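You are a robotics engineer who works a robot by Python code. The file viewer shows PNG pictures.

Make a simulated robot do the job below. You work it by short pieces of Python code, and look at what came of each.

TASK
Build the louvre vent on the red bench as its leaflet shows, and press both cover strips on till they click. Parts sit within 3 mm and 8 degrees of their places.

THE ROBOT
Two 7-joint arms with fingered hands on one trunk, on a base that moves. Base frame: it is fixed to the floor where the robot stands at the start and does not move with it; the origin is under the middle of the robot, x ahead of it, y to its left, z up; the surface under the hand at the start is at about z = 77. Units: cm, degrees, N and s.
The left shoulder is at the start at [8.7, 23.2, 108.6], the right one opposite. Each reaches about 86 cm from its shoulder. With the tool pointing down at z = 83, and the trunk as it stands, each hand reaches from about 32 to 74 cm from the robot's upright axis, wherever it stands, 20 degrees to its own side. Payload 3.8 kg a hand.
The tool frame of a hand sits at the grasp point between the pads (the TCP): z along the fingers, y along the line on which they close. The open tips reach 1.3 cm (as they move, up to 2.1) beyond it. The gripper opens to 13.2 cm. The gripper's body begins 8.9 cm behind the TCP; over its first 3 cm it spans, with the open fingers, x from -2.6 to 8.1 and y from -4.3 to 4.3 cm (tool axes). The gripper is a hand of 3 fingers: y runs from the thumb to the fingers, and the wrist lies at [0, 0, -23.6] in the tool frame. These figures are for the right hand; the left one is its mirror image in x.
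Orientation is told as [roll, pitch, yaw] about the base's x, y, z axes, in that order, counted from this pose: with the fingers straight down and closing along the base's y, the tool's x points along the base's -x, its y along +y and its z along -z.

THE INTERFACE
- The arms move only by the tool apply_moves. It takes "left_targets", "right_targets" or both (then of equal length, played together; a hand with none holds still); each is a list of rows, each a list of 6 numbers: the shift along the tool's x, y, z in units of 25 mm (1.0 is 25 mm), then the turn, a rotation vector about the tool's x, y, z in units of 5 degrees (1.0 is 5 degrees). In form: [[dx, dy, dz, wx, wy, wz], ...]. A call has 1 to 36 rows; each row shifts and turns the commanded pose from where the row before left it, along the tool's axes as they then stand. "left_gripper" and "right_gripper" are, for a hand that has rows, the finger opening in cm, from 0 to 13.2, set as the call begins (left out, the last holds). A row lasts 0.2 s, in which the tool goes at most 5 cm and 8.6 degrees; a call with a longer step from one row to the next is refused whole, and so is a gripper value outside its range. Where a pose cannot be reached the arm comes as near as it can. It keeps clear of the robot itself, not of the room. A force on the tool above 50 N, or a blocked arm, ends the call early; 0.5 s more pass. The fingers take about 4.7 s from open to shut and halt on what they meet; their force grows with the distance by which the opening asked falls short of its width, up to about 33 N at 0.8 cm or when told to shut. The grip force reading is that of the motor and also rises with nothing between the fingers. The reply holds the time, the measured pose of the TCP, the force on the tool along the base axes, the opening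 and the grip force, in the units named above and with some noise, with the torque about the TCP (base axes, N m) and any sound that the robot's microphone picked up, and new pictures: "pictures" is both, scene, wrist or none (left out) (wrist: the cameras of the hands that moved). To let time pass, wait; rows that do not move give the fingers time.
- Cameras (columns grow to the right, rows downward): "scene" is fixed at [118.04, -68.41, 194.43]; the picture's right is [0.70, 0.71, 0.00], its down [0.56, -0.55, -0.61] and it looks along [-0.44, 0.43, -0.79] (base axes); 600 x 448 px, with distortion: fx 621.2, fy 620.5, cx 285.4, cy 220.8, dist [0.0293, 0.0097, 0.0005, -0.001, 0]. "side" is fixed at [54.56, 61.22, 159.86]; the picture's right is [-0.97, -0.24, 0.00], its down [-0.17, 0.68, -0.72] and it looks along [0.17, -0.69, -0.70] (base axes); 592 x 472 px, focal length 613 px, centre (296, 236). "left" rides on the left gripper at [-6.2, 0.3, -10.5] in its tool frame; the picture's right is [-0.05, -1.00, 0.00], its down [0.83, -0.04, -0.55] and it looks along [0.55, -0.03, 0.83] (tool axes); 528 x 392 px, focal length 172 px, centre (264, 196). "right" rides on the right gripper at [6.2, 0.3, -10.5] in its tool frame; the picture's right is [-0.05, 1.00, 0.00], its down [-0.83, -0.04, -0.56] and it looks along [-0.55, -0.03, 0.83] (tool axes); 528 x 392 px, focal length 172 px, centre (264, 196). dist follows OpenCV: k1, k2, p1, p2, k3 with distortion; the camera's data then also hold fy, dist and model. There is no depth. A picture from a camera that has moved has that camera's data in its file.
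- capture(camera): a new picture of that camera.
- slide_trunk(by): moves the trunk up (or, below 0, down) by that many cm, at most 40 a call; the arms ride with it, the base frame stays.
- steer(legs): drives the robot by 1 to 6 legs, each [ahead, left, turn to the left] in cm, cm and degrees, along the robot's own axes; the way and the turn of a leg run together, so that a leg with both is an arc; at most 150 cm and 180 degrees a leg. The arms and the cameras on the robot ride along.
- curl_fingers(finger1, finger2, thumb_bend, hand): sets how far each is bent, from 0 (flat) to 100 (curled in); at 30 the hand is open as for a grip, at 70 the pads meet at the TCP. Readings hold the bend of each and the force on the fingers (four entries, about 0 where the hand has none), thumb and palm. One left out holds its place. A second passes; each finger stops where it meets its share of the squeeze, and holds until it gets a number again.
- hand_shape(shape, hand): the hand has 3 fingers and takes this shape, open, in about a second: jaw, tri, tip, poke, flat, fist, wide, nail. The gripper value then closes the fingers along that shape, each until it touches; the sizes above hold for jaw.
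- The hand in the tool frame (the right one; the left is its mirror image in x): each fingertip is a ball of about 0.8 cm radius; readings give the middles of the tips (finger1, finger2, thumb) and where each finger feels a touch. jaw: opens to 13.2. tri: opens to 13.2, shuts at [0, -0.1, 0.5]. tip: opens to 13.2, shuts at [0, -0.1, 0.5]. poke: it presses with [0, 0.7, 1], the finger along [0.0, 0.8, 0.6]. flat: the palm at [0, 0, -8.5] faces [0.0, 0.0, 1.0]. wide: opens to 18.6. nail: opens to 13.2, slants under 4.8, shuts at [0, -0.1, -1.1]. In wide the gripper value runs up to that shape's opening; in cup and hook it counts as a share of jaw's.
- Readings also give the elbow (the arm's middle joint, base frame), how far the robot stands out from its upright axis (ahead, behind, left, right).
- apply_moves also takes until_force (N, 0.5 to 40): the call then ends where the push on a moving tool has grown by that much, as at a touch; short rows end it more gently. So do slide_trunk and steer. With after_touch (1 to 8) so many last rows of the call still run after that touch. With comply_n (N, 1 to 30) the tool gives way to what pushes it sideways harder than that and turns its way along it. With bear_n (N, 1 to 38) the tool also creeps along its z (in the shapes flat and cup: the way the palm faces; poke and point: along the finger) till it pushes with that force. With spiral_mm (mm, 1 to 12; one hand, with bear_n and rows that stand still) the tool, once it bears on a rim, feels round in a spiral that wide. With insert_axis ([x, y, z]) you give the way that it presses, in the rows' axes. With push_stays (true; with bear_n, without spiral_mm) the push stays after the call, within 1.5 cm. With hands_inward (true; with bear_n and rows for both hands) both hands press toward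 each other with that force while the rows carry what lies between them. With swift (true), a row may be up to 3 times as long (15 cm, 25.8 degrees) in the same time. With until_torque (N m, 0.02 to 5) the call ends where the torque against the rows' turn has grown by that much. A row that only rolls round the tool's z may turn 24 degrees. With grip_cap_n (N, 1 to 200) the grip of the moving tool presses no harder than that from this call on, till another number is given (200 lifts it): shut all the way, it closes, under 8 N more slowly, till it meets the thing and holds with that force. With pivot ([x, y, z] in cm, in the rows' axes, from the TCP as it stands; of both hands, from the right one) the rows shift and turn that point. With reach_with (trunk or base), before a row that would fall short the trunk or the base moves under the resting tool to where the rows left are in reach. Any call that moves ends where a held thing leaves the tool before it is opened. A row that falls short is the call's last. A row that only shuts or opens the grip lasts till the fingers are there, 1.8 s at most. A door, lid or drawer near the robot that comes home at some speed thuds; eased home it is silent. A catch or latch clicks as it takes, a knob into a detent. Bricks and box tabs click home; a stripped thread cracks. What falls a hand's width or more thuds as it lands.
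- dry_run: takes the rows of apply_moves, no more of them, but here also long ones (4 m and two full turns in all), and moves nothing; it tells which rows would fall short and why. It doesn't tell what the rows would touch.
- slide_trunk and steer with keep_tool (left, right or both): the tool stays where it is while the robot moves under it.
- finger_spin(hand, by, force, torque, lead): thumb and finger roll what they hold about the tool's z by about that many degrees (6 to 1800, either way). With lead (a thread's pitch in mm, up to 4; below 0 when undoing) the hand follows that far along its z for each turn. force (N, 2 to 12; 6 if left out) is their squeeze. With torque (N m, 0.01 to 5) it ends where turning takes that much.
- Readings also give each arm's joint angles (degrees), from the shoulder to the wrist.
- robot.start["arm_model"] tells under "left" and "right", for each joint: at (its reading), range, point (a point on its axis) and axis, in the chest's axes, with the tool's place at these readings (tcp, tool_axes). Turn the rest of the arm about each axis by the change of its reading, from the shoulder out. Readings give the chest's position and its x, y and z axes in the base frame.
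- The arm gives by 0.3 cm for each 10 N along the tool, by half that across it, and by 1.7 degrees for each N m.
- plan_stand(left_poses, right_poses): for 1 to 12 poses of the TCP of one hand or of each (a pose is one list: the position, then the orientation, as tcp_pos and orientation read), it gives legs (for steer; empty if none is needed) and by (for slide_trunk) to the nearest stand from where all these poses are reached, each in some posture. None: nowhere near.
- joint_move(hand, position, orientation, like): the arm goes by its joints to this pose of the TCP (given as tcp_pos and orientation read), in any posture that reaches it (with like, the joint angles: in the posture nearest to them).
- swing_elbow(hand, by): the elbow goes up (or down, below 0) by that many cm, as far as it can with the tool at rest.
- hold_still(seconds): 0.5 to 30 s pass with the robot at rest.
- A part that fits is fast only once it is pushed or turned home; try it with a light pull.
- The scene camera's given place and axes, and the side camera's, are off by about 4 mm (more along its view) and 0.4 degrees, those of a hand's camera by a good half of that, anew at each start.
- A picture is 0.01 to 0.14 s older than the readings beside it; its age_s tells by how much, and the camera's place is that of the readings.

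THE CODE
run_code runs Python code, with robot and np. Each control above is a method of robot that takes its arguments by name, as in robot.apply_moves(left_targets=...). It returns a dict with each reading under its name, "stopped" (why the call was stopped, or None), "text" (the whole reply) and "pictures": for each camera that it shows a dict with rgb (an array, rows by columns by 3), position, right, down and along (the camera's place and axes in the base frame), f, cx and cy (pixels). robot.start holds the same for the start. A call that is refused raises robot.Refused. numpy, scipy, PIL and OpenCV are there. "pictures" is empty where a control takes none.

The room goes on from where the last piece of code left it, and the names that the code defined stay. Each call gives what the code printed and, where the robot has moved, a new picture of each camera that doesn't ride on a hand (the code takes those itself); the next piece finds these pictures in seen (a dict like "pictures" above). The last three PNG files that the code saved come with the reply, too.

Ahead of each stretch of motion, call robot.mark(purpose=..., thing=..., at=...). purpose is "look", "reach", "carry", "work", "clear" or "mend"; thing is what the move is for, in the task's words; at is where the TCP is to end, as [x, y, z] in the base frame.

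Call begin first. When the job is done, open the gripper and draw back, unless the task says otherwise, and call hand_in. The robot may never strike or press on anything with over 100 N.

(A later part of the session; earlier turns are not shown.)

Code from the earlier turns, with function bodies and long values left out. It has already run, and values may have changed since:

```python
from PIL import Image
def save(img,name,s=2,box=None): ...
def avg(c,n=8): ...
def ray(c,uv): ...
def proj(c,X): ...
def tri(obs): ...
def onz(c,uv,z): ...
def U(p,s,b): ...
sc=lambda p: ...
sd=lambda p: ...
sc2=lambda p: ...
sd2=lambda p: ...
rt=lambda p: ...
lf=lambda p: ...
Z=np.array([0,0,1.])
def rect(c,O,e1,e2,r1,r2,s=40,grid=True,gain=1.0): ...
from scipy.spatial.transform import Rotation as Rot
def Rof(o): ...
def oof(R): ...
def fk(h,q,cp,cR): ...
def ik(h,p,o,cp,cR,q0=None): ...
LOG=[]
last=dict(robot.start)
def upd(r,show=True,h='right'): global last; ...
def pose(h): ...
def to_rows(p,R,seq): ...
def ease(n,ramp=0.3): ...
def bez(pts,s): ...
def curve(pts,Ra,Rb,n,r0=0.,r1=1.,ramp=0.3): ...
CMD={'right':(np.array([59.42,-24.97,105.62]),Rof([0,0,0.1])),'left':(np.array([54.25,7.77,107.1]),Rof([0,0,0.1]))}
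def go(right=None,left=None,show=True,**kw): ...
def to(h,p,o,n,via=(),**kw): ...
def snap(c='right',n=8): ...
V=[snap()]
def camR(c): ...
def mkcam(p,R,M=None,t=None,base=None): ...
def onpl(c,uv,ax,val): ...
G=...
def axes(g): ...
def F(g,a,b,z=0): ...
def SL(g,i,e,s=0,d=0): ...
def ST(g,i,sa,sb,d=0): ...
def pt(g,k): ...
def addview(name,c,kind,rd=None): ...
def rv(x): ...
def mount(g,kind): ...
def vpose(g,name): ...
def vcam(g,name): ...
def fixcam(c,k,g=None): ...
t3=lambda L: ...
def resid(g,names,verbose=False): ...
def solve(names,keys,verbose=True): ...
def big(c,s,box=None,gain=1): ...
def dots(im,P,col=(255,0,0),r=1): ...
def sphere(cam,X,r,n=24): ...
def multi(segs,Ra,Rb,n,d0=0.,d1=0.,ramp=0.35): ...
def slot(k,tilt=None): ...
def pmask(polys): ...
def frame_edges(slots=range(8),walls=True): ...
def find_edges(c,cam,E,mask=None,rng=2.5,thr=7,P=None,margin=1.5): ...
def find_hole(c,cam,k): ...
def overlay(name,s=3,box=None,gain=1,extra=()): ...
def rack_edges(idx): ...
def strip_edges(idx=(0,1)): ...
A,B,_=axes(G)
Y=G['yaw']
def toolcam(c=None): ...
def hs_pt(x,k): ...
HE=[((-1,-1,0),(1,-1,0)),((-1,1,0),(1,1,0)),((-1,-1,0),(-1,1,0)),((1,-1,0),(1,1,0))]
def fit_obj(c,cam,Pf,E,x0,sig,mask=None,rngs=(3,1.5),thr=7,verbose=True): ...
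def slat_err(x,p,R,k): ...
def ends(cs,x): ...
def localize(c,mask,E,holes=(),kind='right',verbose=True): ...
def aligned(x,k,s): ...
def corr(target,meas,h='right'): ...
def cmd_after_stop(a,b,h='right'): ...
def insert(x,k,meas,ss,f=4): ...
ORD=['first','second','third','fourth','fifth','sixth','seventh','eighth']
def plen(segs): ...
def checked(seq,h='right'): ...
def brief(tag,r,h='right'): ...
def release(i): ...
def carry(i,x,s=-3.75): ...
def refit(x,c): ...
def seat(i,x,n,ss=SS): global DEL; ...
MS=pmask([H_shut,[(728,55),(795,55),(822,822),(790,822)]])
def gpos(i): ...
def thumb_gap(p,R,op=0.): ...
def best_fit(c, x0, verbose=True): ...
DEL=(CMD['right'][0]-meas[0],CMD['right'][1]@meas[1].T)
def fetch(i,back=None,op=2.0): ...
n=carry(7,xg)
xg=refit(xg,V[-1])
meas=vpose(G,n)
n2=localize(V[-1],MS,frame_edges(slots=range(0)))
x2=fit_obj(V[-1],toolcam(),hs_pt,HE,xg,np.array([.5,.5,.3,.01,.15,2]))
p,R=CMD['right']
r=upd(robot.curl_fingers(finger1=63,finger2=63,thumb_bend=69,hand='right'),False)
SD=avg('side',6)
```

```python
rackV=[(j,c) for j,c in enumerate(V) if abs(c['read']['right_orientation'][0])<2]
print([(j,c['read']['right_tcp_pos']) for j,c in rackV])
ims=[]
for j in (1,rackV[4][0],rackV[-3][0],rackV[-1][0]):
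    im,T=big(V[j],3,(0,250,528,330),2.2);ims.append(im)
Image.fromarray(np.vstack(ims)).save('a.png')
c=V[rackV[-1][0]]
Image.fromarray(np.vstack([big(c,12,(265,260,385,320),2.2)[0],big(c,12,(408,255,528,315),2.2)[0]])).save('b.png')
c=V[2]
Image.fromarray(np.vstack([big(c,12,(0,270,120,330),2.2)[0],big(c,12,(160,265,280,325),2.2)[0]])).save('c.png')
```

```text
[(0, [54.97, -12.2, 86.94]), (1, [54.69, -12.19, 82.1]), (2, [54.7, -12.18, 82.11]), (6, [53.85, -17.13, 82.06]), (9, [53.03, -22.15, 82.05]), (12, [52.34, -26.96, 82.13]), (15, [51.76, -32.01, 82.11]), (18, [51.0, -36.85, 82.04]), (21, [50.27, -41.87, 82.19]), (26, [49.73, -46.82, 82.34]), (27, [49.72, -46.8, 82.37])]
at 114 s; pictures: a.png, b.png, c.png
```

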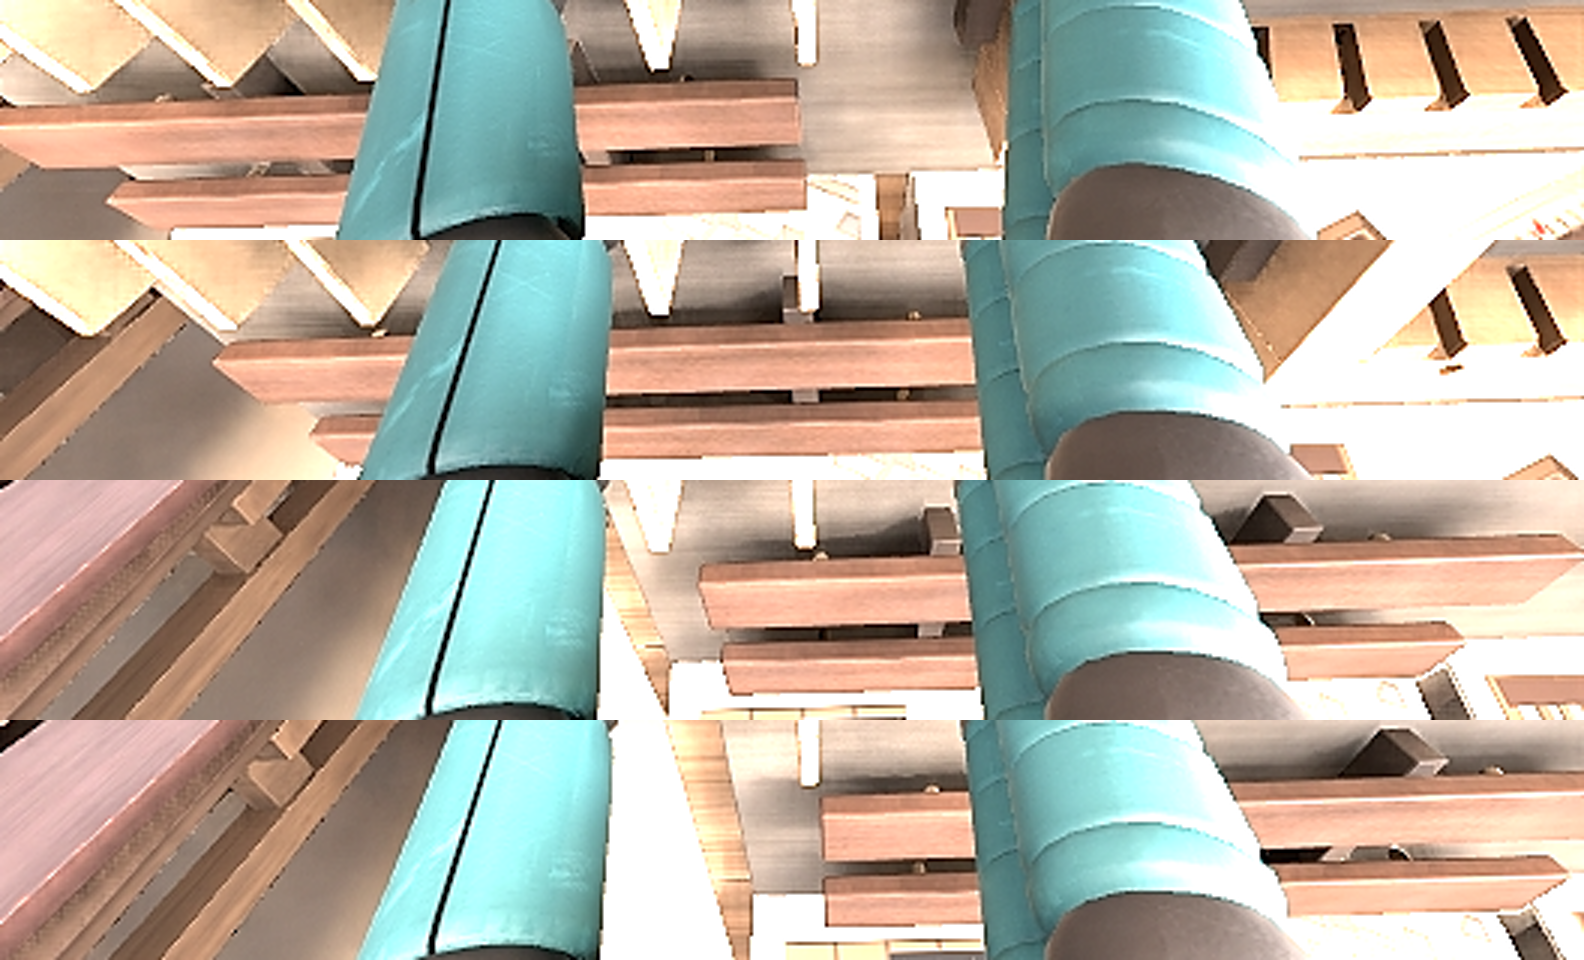

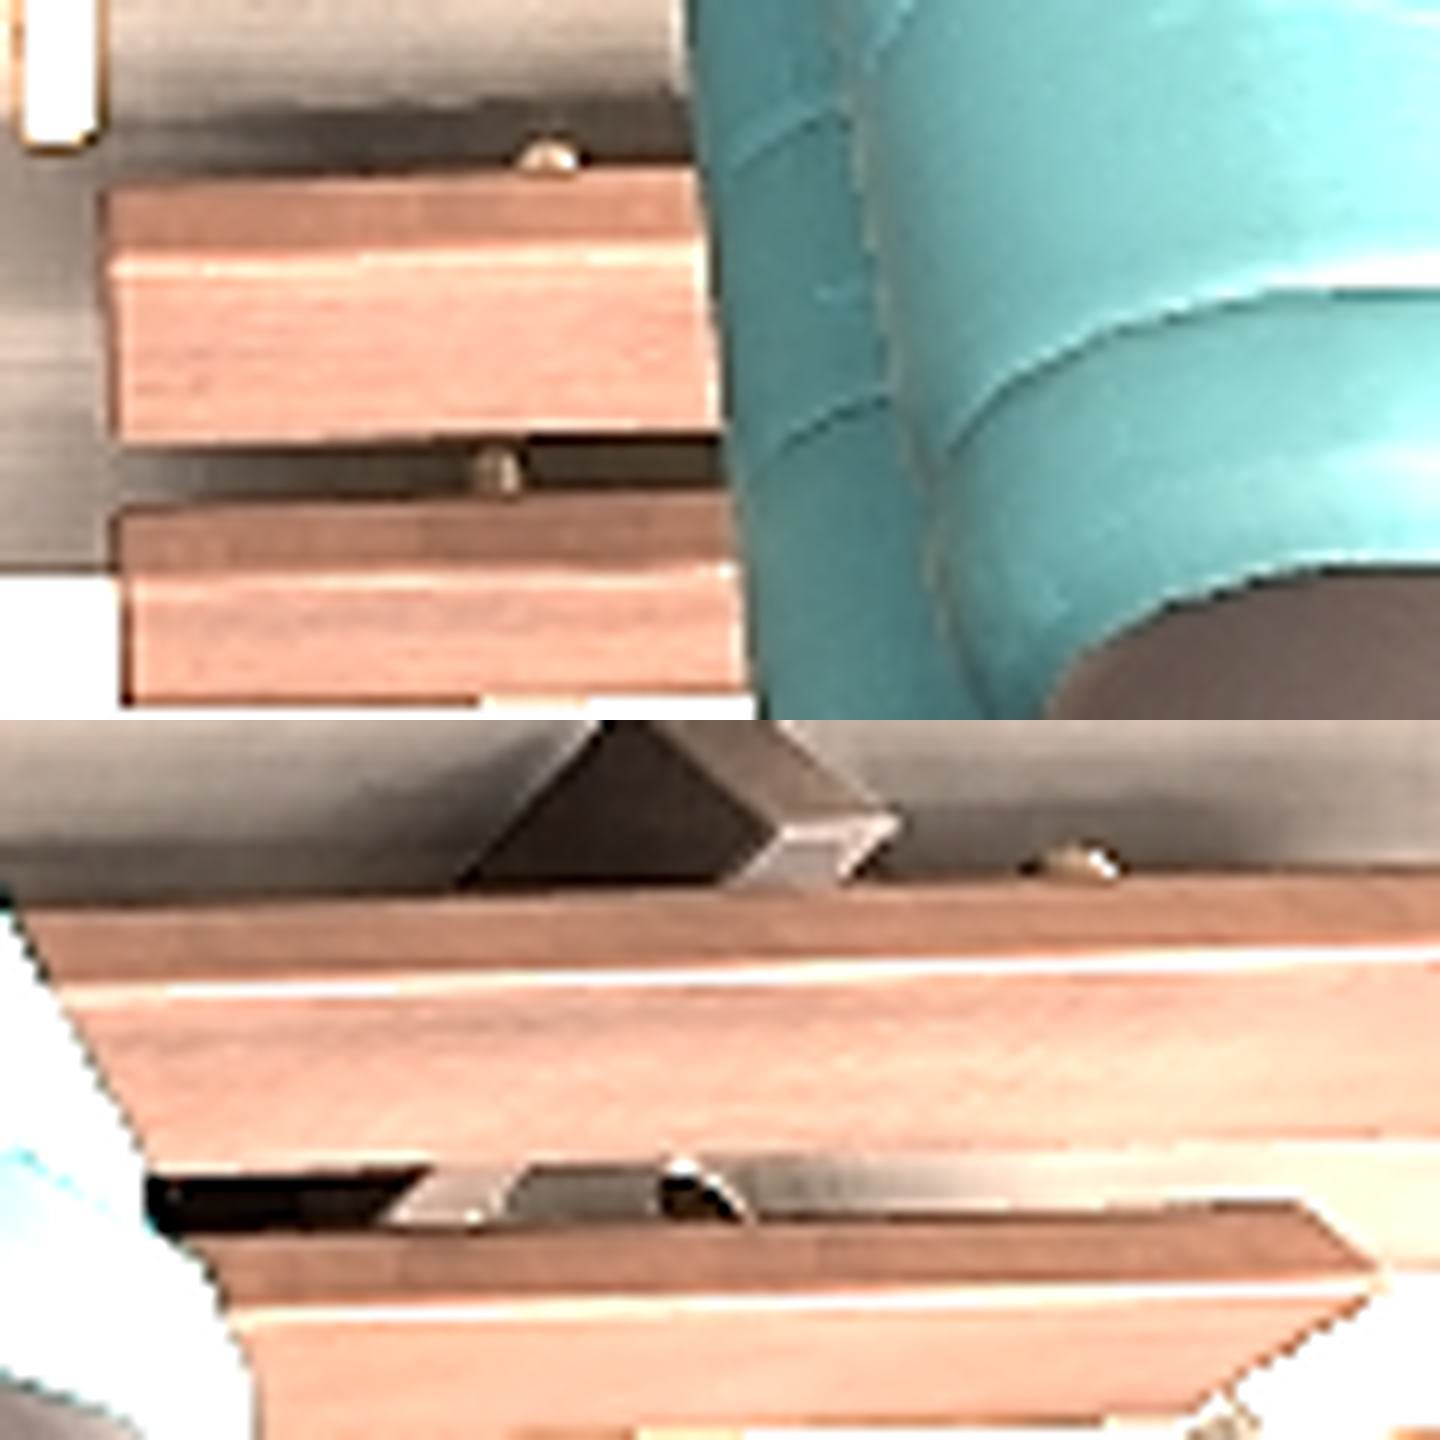

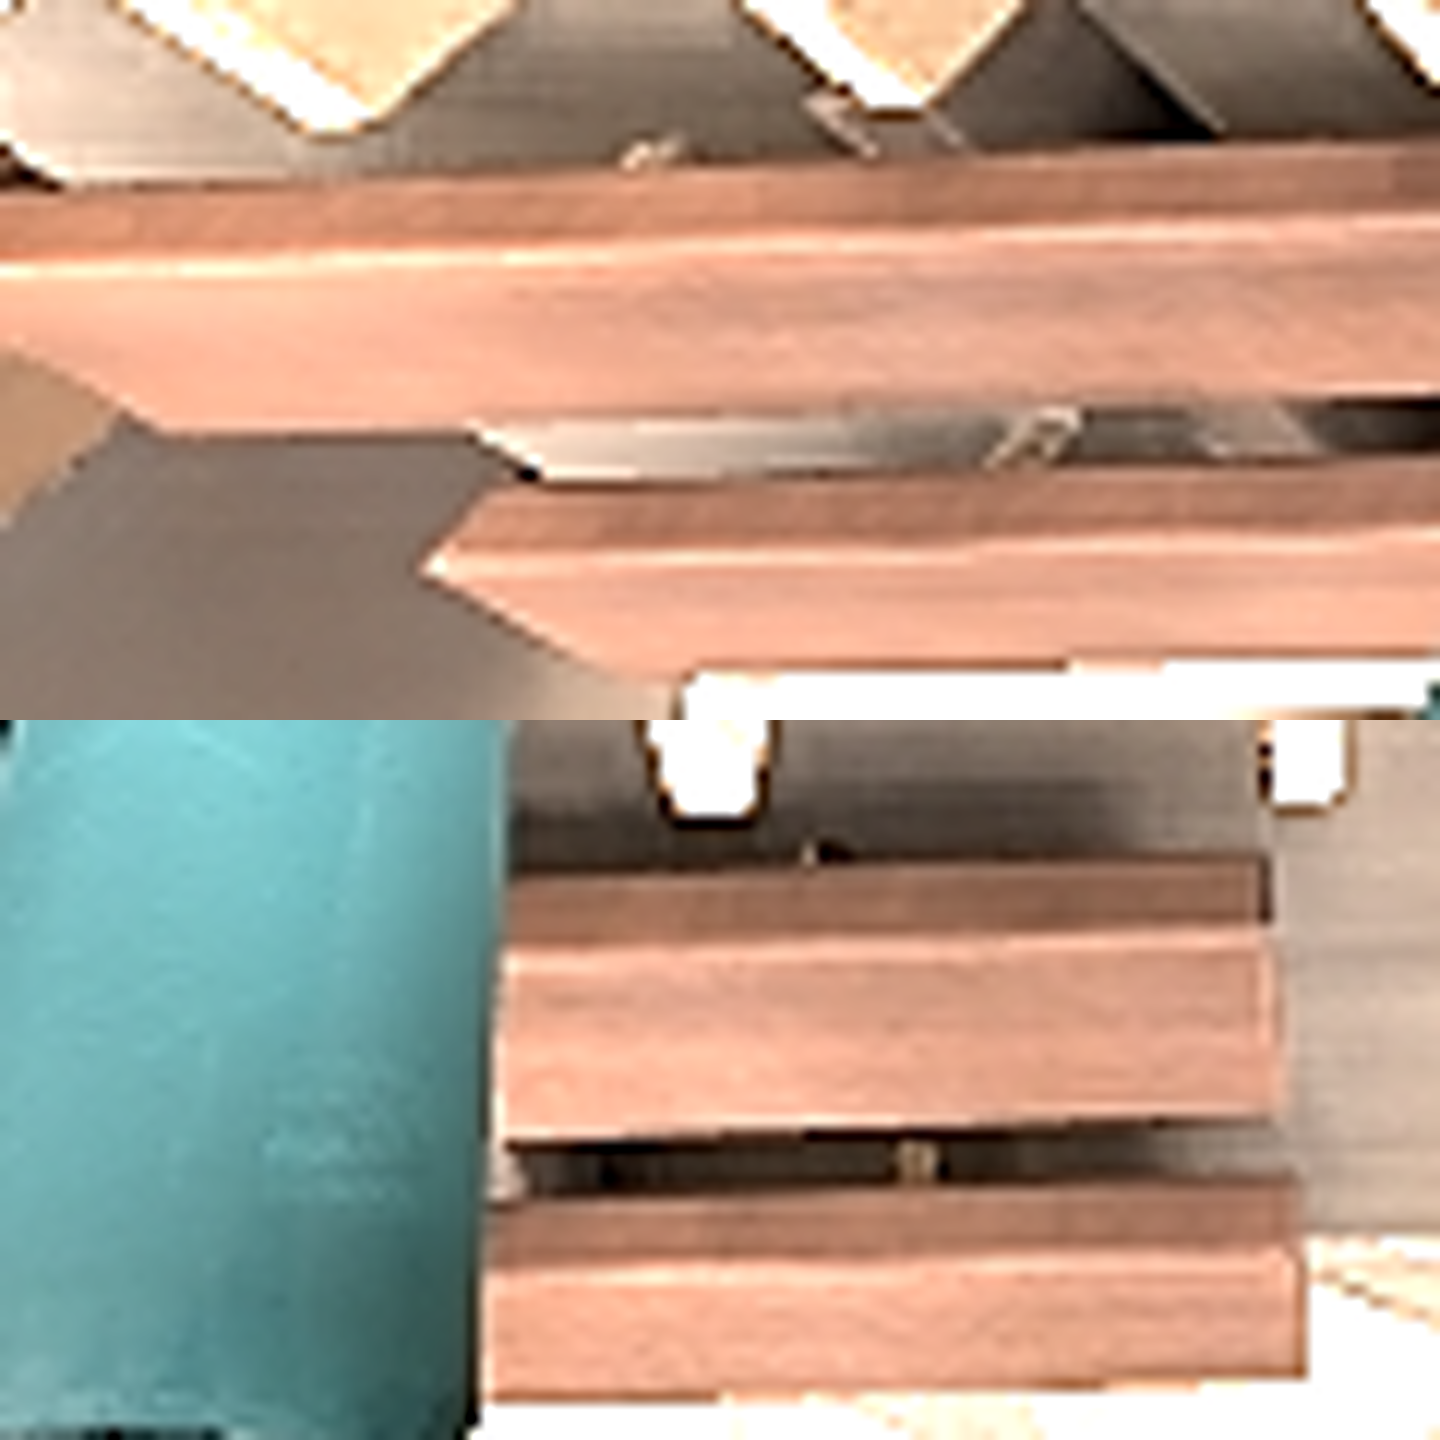

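```python
nA=localize(V[27],MS,strip_edges());nB=localize(V[2],MS,strip_edges()+frame_edges()+rack_edges([1,2,3]))
cA,cB=vcam(G,nA),vcam(G,nB)
loc=lambda X:axes(G)@(np.array(X)-F(G,0,0))
obs={'A-':(0,U((548,158),12,(265,260)),U((652,156),12,(0,270))),'B-':(1,U((497,472),12,(265,260)),U((1036,440),12,(0,270))),
     'A+':(0,U((1066,863-720),12,(408,255)),U((826,853-720),12,(160,265))),'B+':(1,U((700,1195-720),12,(408,255)),U((917,1163-720),12,(160,265)))}
for k,(i,a,b) in obs.items():
    X,e=tri([(cA,a),(cB,b)]);print(k,loc(X)-loc(ST(G,i,0,0)),e)
cp=np.array(last['chest position']);cR=np.array(last['chest axes']).T;q0=np.array(last['right_joint angles']);print(q0,cp)
for yy in (90,-90):
    for p in [ST(G,0,0,0),ST(G,1,0,0),F(G,9.8,0,3),F(G,-9.8,0,3),F(G,9.8,-12,2),F(G,9.8,12,2),F(G,-9.8,-12,2),F(G,-9.8,12,2)]:
        q1=q0.copy();q1[6]=-90 if yy>0 else 60
        q,e,el=ik('right',p,[0,0,Y+yy],cp,cR,q1);print(yy,p.round(0),q.round(0),round(e,2),el.round(0))
for p in [F(G,9.8,12,2),F(G,-9.8,12,2)]:
    q,e,el=ik('left',p,[0,0,Y],cp,cR,np.array(last['left_joint angles']));print('left',p.round(0),q.round(0),round(e,2),el.round(0))
c=vcam(G,n2);print('hole dia',loc(onz(c,(815/3,18/3),G['zt'])),loc(onz(c,(816/3,83/3),G['zt'])),loc(onz(c,(796/3,47/3),G['zt'])),loc(onz(c,(834/3,53/3),G['zt'])))
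```

```text
r22 edges 7 rms 0.4
r23 edges 36 rms 0.29
A- [ -0.21 -11.99  -1.96] [0.01, 0.01]
B- [ -0.14 -12.04  -1.96] [0.02, 0.02]
A+ [-0.16 12.01 -2.02] [0.01, 0.01]
B+ [-0.19 11.97 -1.92] [0.02, 0.02]
[ 79.9  78.3 -53.7 126.8  94.6 -54.3 -17.8] [ 21.31   9.1  106.77]
90 [ 67. -32.  81.] [  82.   91.  -59.   99.   94.  -82. -143.] 0.0 [ 40. -44. 109.]
90 [ 74. -33.  81.] [  89.   80.  -62.   80.   92.  -86. -151.] 0.0 [ 45. -40. 107.]
90 [73. 11. 85.] [ 115.   31.  -72.   72.   90.  -92. -106.] 0.0 [ 58. -15. 108.]
90 [54. 14. 85.] [116.  32. -74. 112.  92. -90. -67.] 0.0 [ 58. -15. 109.]
90 [71. -0. 84.] [ 108.   50.  -70.   92.   90.  -92. -107.] 0.0 [ 56. -26. 107.]
90 [75. 23. 84.] [ 122.    2.  -71.   30.   87.  -91. -119.] 0.0 [ 54.   1. 107.]
90 [52.  2. 84.] [107.  53. -70. 132.  91. -91. -69.] 0.0 [ 56. -27. 107.]
90 [55. 26. 84.] [121.  12. -75.  85.  91. -90. -74.] 0.0 [ 57.  -4. 108.]
-90 [ 67. -32.  81.] [ 82.  91. -59.  99.  94. -82.  37.] 0.0 [ 40. -44. 109.]
-90 [ 74. -33.  81.] [ 89.  80. -62.  80.  92. -86.  29.] 0.0 [ 45. -40. 107.]
-90 [73. 11. 85.] [115.  31. -72.  72.  90. -92.  74.] 0.0 [ 58. -15. 108.]
-90 [54. 14. 85.] [116.  32. -74. 112.  92. -90. 113.] 0.0 [ 58. -15. 109.]
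-90 [71. -0. 84.] [108.  50. -70.  92.  90. -92.  73.] 0.0 [ 56. -26. 107.]
-90 [75. 23. 84.] [122.   2. -71.  30.  86. -91.  61.] 0.0 [ 54.   1. 107.]
-90 [52.  2. 84.] [107.  53. -70. 132.  91. -91. 111.] 0.0 [ 56. -27. 107.]
-90 [55. 26. 84.] [121.  12. -75.  85.  91. -90. 106.] 0.0 [ 57.  -4. 108.]
left [75. 23. 84.] [113.  55. -80.  86. -85.  85. -43.] 0.0 [ 55.  46. 110.]
left [55. 26. 84.] [108.  75. -75. 133. -86.  83. -15.] 0.0 [ 49.  55. 111.]
hole dia [-10.19 -11.98   0.  ] [ -9.39 -11.98   0.  ] [ -9.8  -12.39   0.  ] [ -9.8  -11.57   0.  ]
at 114 s; pictures: none, as the robot has not moved
```

```python
G.update(u0=-36.5,u1=-50.5,uw=0.55,ua0=6.4,ua1=20.6)
_pt=pt
def pt(g,k):
    if k[0]=='u': return F(g,k[3],g[f'u{k[1]}']+k[2]*g['uw'],g['cz']-g['zt']-g['T'])
    return _pt(g,k)
p,R=CMD['right'];print('cmd-meas',p-pose('right')[0])
g=ST(G,0,0,0)+0.0*Z
seq=checked(multi([[p,p+2*Z],[p+2*Z,p+7*Z,g+9*Z,g+2.5*Z],[g+2.5*Z,g]],R,Rof([0,0,Y-90]),22,d0=1.5,d1=2.5,ramp=0.28))
robot.mark(purpose='reach',thing='first cover strip',at=g.tolist())
r=go(right=seq,right_gripper=5.0)
V.append(snap());save(V[-1]['rgb'],'a.png',3)
SD0=avg('side',8);SC0=avg('scene',8);save(SD0['rgb'],'b.png',5,(170,255,450,472));save(SC0['rgb'],'c.png',6,(265,115,475,285))
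print(r['right_fingertips'])
```

```text
cmd-meas [ 0.08 -0.1  -0.18]
t 118.6 stop None tcp_pos=[67.31, -31.68, 81.21] orientation=[0.0, -0.1, -97.9] wrist_force=[-0.2, -0.2, -0.3] ft_torque=[0.04, 0.01, 0.03] grip_width=4.92 grip_force=0.2
    {"right joints allow a turn about the tool's z of": [130.0, -210.0]}
    right meas-target [ 0.04 -0.03 -0.02] [ 0.   -0.1   0.05]
[[1.1, 3.29, 0.58], [-1.16, 3.3, 0.51], [0.0, -3.54, 0.48]]
at 119 s; pictures: scene, side, a.png, b.png, c.png
```

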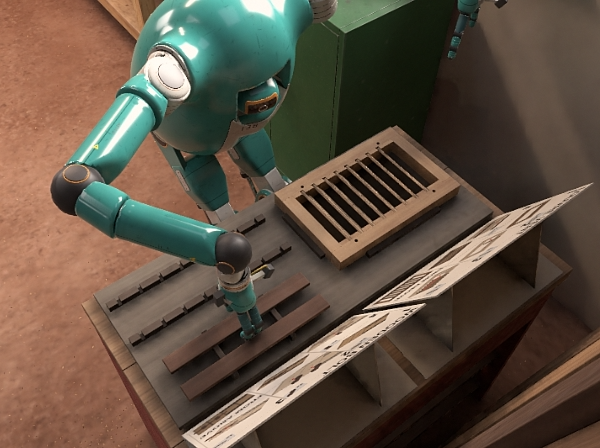

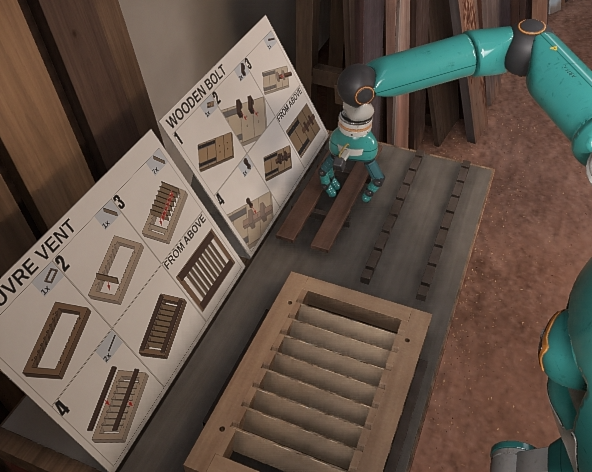

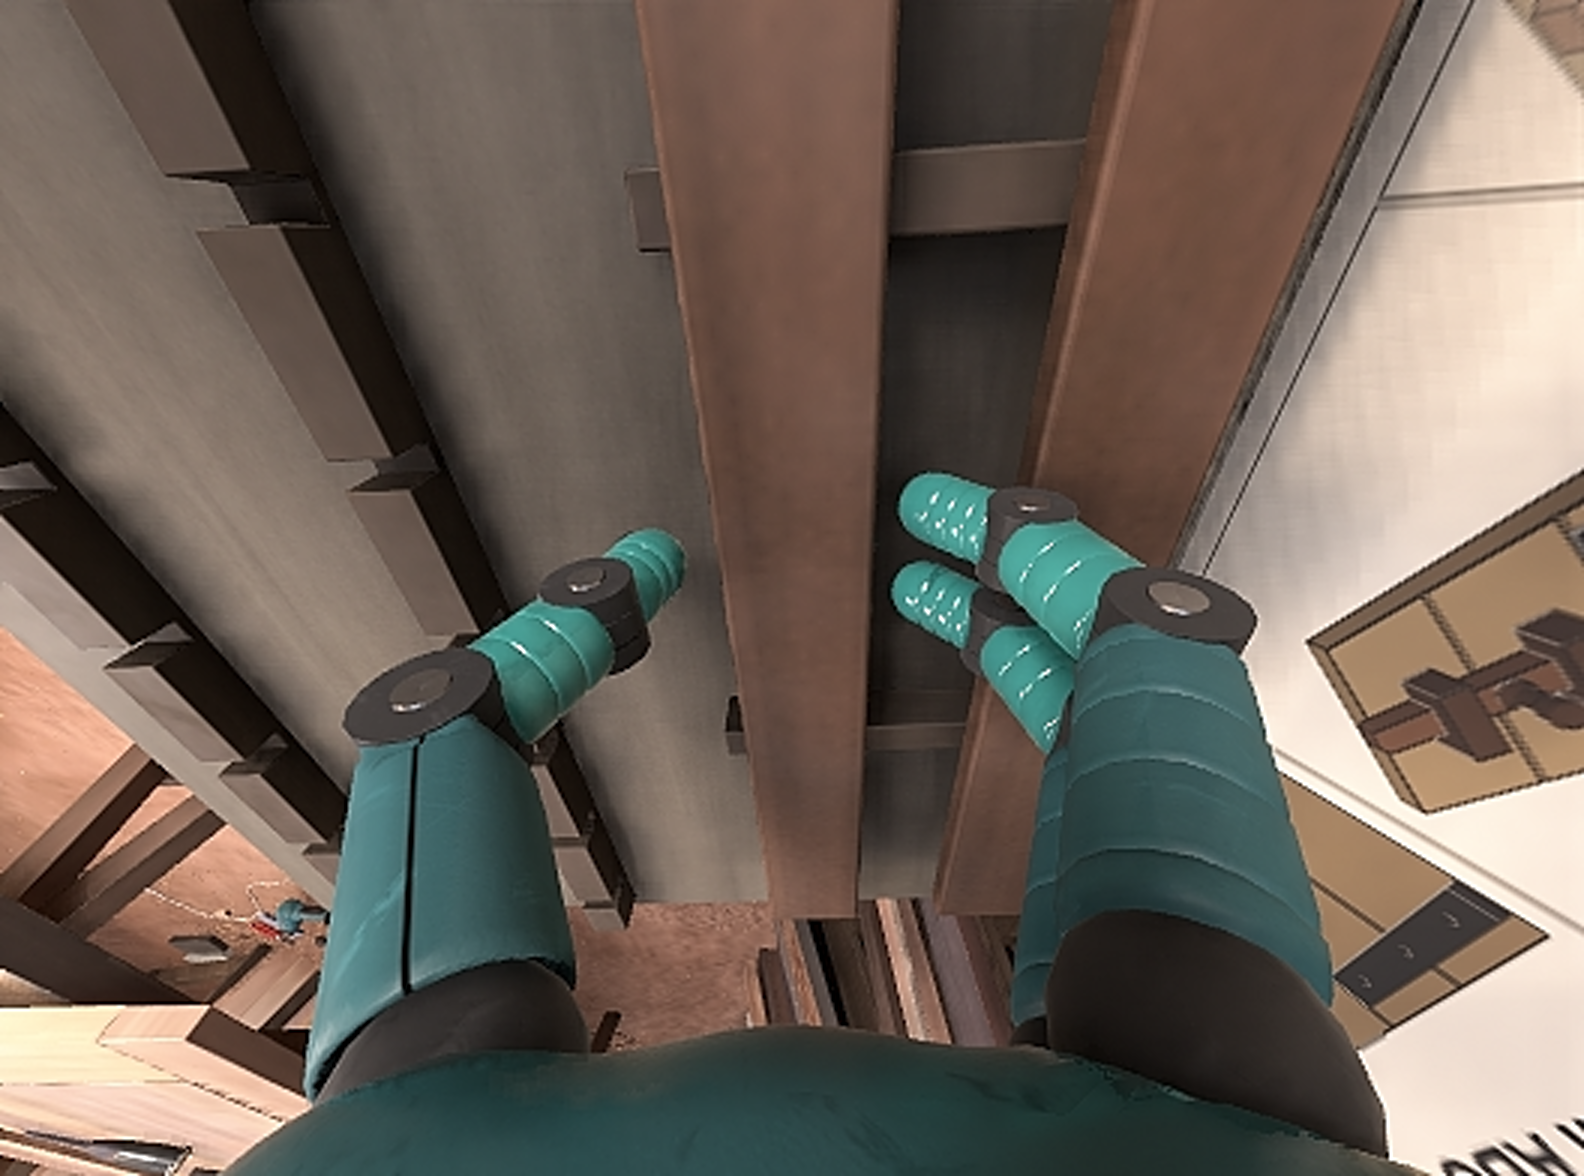

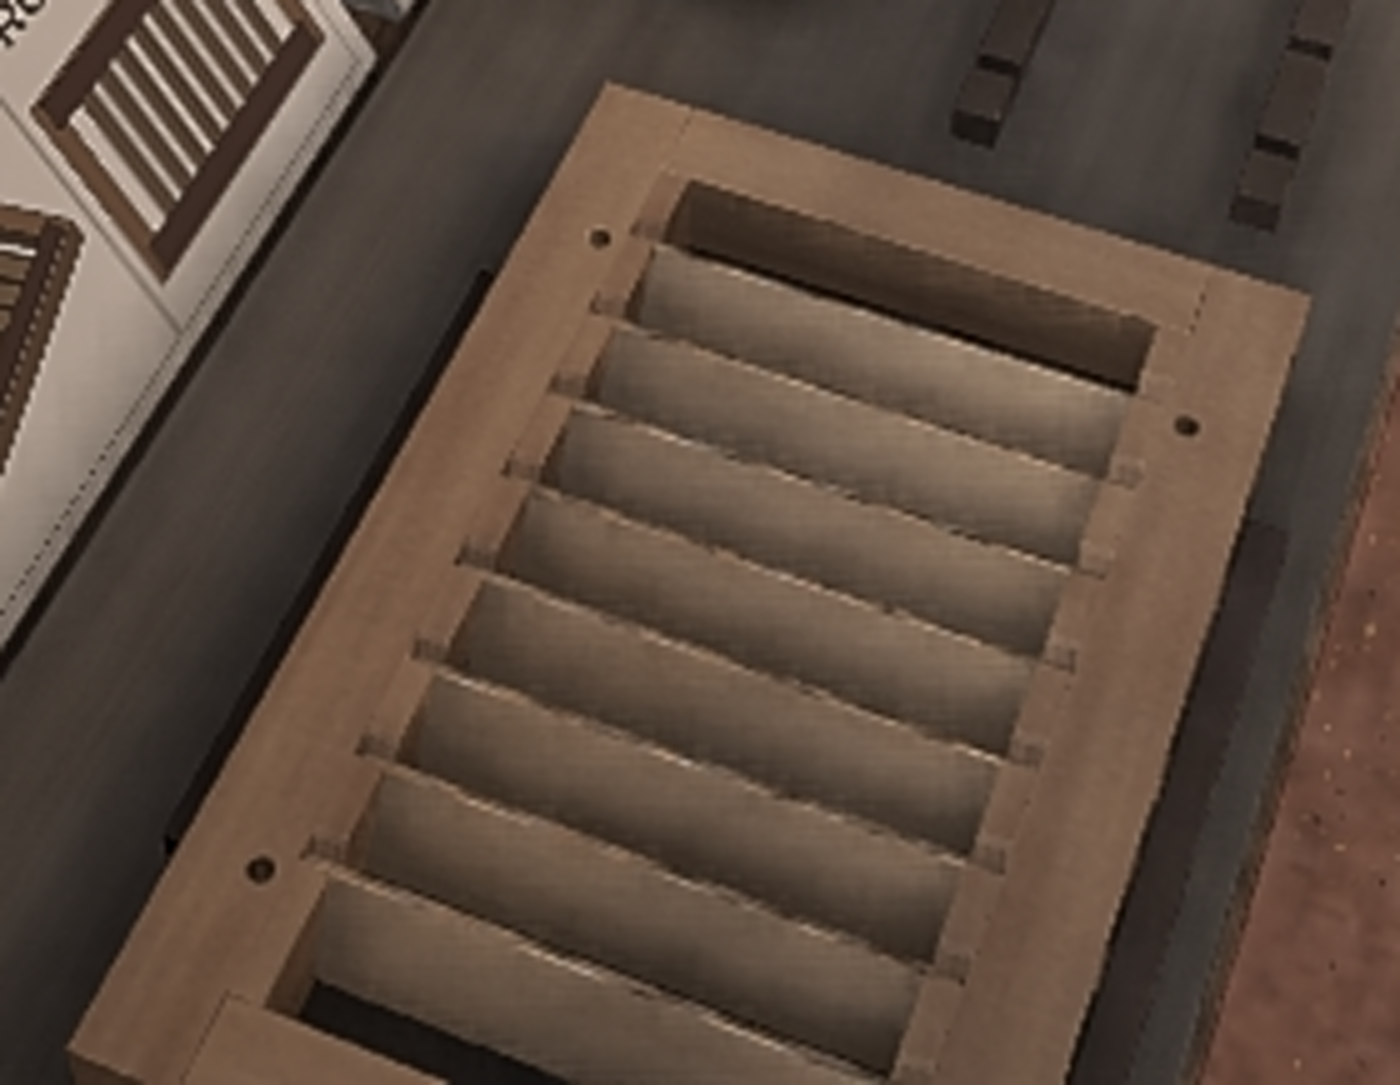

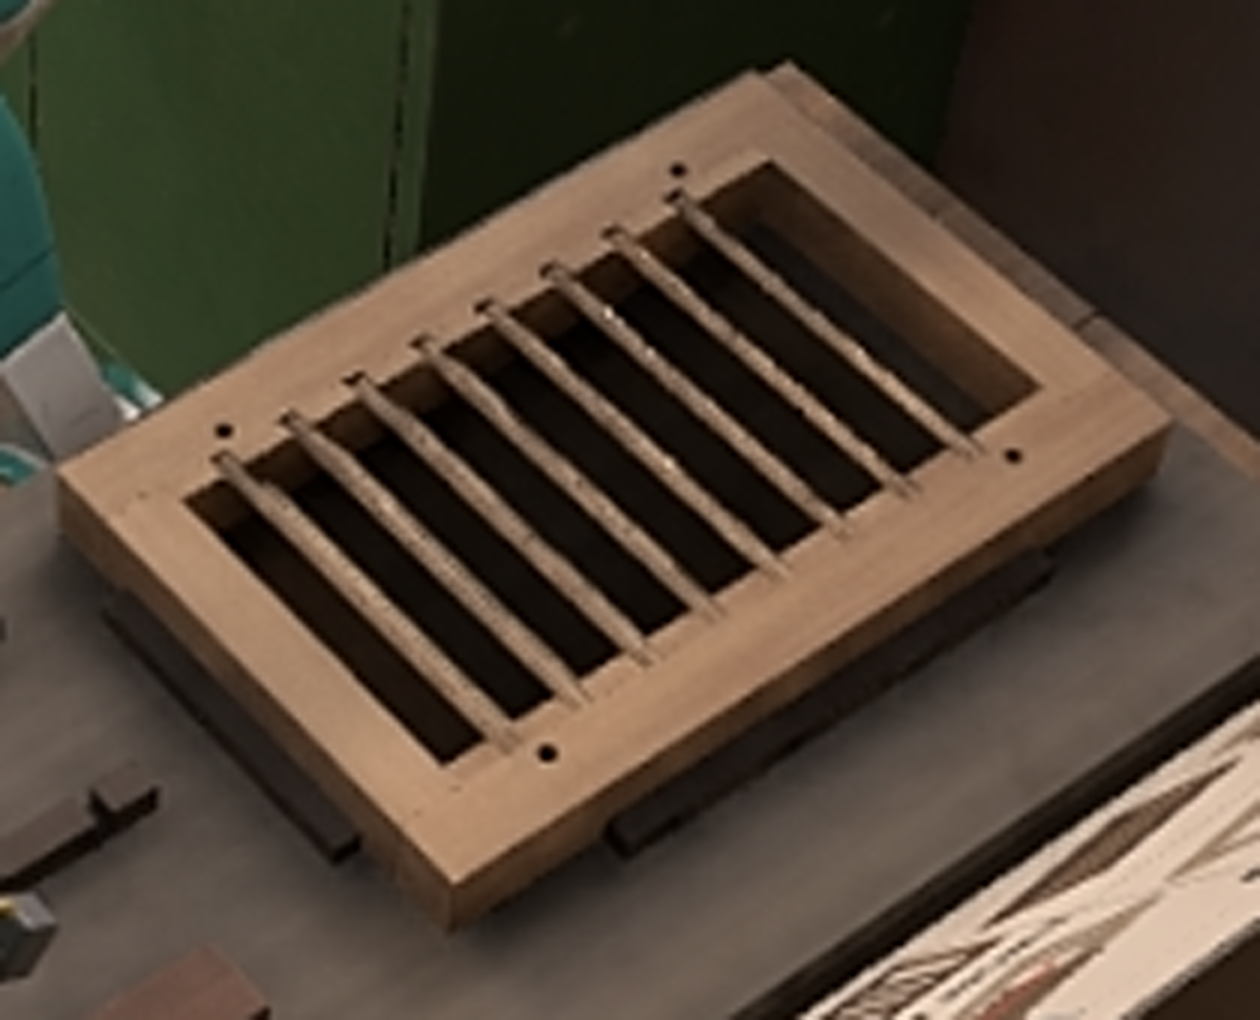

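```python
H_5=[(690,535),(630,522),(540,575),(465,640),(340,700),(305,1040),(300,1110),(210,1176),(1400,1176),(1390,1080),(1335,960),(1262,605),(1150,560),(1075,488),(895,465),(885,610),(965,675),(1040,755),(1010,1040),(585,1045),(545,745),(650,660),(690,585)]
M5=pmask([H_5])
v=addview('s1',V[-1],'right',V[-1]['read']);cam=vcam(G,'s1')
zb=G['cz']-G['T']
for uv in [(893,153),(1085,140),(889,236),(1065,225),(625,171),(638,251),(866,727),(866,751)]: print(loc(onz(cam,np.array(uv)/3,zb)))
for uv in [(163,173),(248,170),(197,231),(282,227),(326,461),(349,491)]: print('rack',loc(onz(cam,np.array(uv)/3,zb-0.1)))
for uv in [(637,2),(898,2),(773,918),(857,917),(940,914)]: print('strip',loc(onz(cam,np.array(uv)/3,G['cz'])))
c9=mkcam(np.array(V[9]['read']['right_tcp_pos']),Rof(V[9]['read']['right_orientation']),*mount(G,'right'),base=V[9])
Image.fromarray(np.vstack([rect(c9,F(G,0,0,zb-G['zt']),B,A,(-56,-24),(4,10),45,gain=2),rect(cam,F(G,0,0,zb-G['zt']),B,A,(-56,-24),(-1,16),45,gain=2)])).save('a.png')
```

```text
[ 12.1  -35.95  -1.88]
[ 15.23 -35.94  -1.88]
[ 12.1  -37.09  -1.88]
[ 15.19 -37.08  -1.88]
[  7.62 -35.96  -1.88]
[  7.6  -37.09  -1.88]
[ 12.09 -49.9   -1.88]
[ 12.12 -51.05  -1.88]
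rack [ -0.25 -35.59  -1.98]
rack [  1.22 -35.63  -1.98]
rack [ -0.23 -36.41  -1.98]
rack [  1.32 -36.42  -1.98]
rack [ -0.27 -40.65  -1.98]
rack [ -0.13 -41.38  -1.98]
strip [  8.42 -34.31  -0.96]
strip [ 11.93 -34.48  -0.96]
strip [  8.45 -60.29  -0.96]
strip [ 11.93 -60.38  -0.96]
strip [ 15.33 -60.28  -0.96]
at 119 s; pictures: a.png
```

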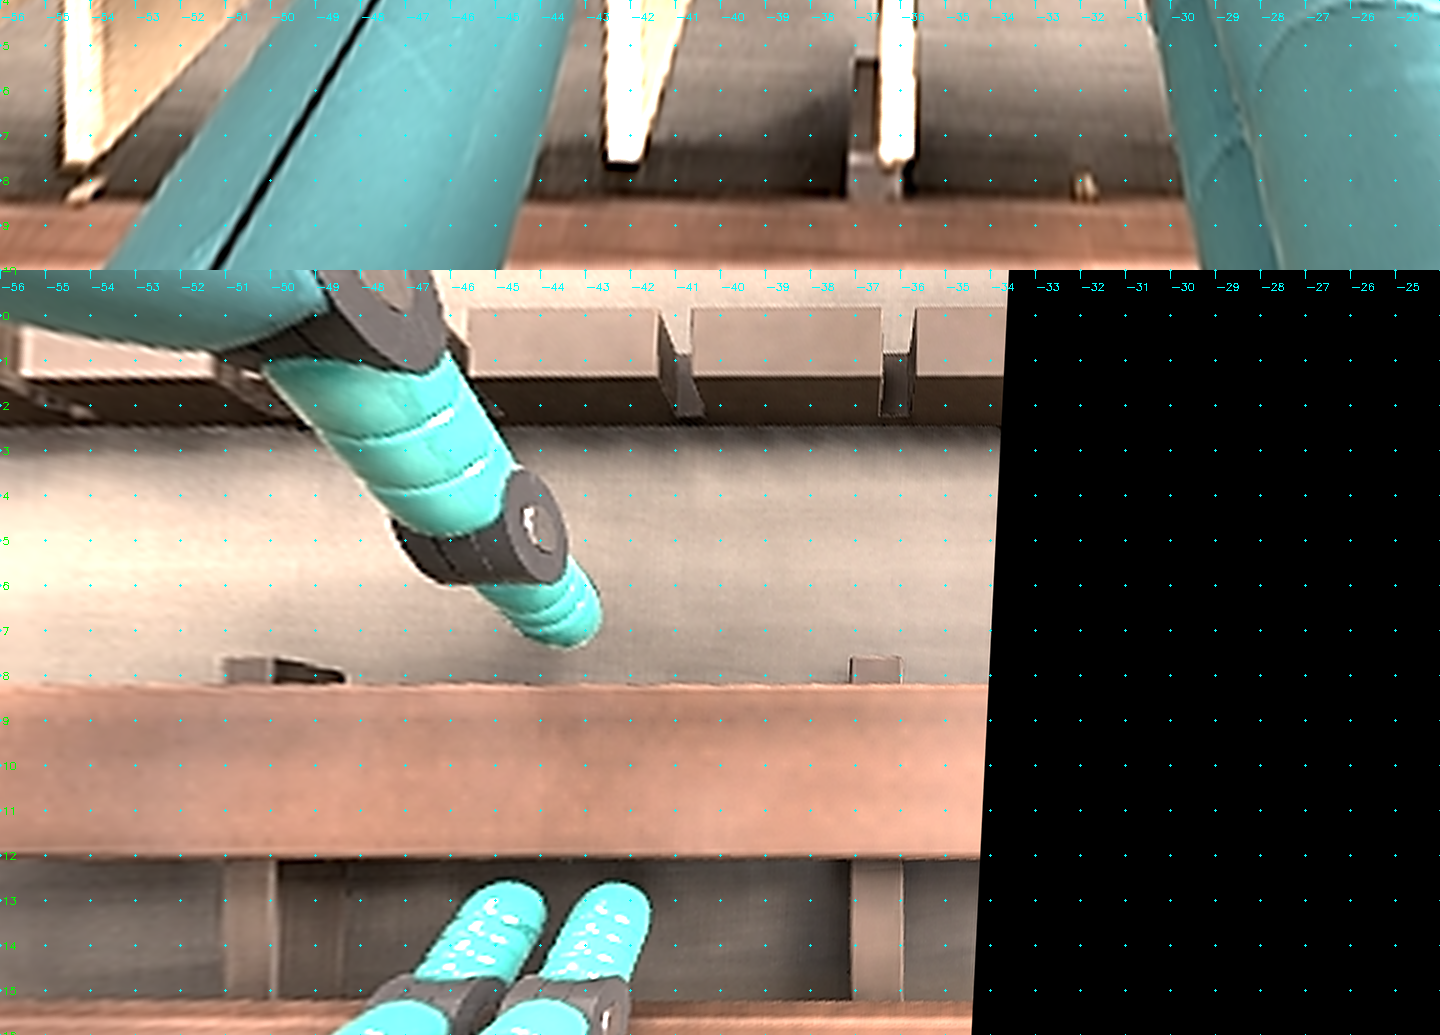

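```python
SW=3.5
def cs_pt(x,k): return np.array(x[:3])+rv(x[3:6])@np.array([k[0],k[1]*SW/2,k[2]])
CE=[((9,-1,0),(-16.5,-1,0)),((9,1,0),(-16.5,1,0)),((-16.85,-1,0),(-16.85,1,0))]
def bar_edges(a0,a1): return [(('u',j,s,a0),('u',j,s,a1)) for j in(0,1) for s in(-1,1)]
G['uw']=0.57
def strip_in_hand(c,mask,a0,a1,verbose=True):
    n=localize(c,mask,bar_edges(a0,a1));p,R=vpose(G,n)
    X=F(G,loc(p)[0],-43.5,G['cz']-G['zt'])
    x0=np.r_[R.T@(X-p),np.degrees(Rot.from_matrix(R.T@Rof([0,0,Y-90])).as_rotvec())]
    x=fit_obj(c,toolcam(),cs_pt,CE,x0,np.array([.02,.5,.1,.08,.08,1.5]),rngs=(4,2,1.5),verbose=verbose);print('   prior',x0,'fit',x);return x
x_a=strip_in_hand(V[-1],M5,12.2,15.1)
r=go(right=[CMD['right']],right_gripper=0,show=False);brief('shut',r);print(r['right_touch'],r['right_finger forces'])
V.append(snap())
H_35=[(720,535),(660,522),(570,570),(490,635),(370,690),(310,1040),(300,1110),(210,1176),(1400,1176),(1390,1080),(1325,960),(1230,600),(1120,558),(1040,488),(865,465),(860,610),(940,675),(1020,755),(1000,1040),(585,1045),(565,745),(680,660),(720,590)]
M35=pmask([H_35])
x_b=strip_in_hand(V[-1],M35,12.2,15.1)
save(V[-1]['rgb'],'a.png',3)
Image.fromarray(np.hstack([big(c,12,(245,280,305,320),1.5)[0] for c in V[-2:]])).save('b.png')
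```

```text
r24 edges 4 rms 0.36
   fit [(111, -0.11, 0.39), (120, 0.09, 0.58), (10, 0.09, 0.35)]
   prior [-0.09 -0.   -0.03 -0.05  0.21  0.04] fit [-0.09  0.07 -0.11 -0.06  0.21  0.11]
shut 120.0 None pos [67.31, -31.68, 81.21] ori [0.0, -0.1, -97.9] F [0.04, -0.08, 0.05] w 3.18 20.3 {}
[[1.04, 1.78, 0.45], [-1.21, 1.86, 0.49], [-0.02, -1.8, 0.4]] [9.3, 8.6, 0.1, 0.0, 18.0, 0.0]
r25 edges 4 rms 0.39
   fit [(104, -0.01, 0.49), (117, -0.03, 0.6), (11, -0.01, 0.21)]
   prior [-0.09 -0.   -0.03 -0.04  0.21  0.05] fit [-0.09  0.04 -0.15 -0.04  0.28 -0.41]
at 120 s; pictures: scene, side, a.png, b.png
```

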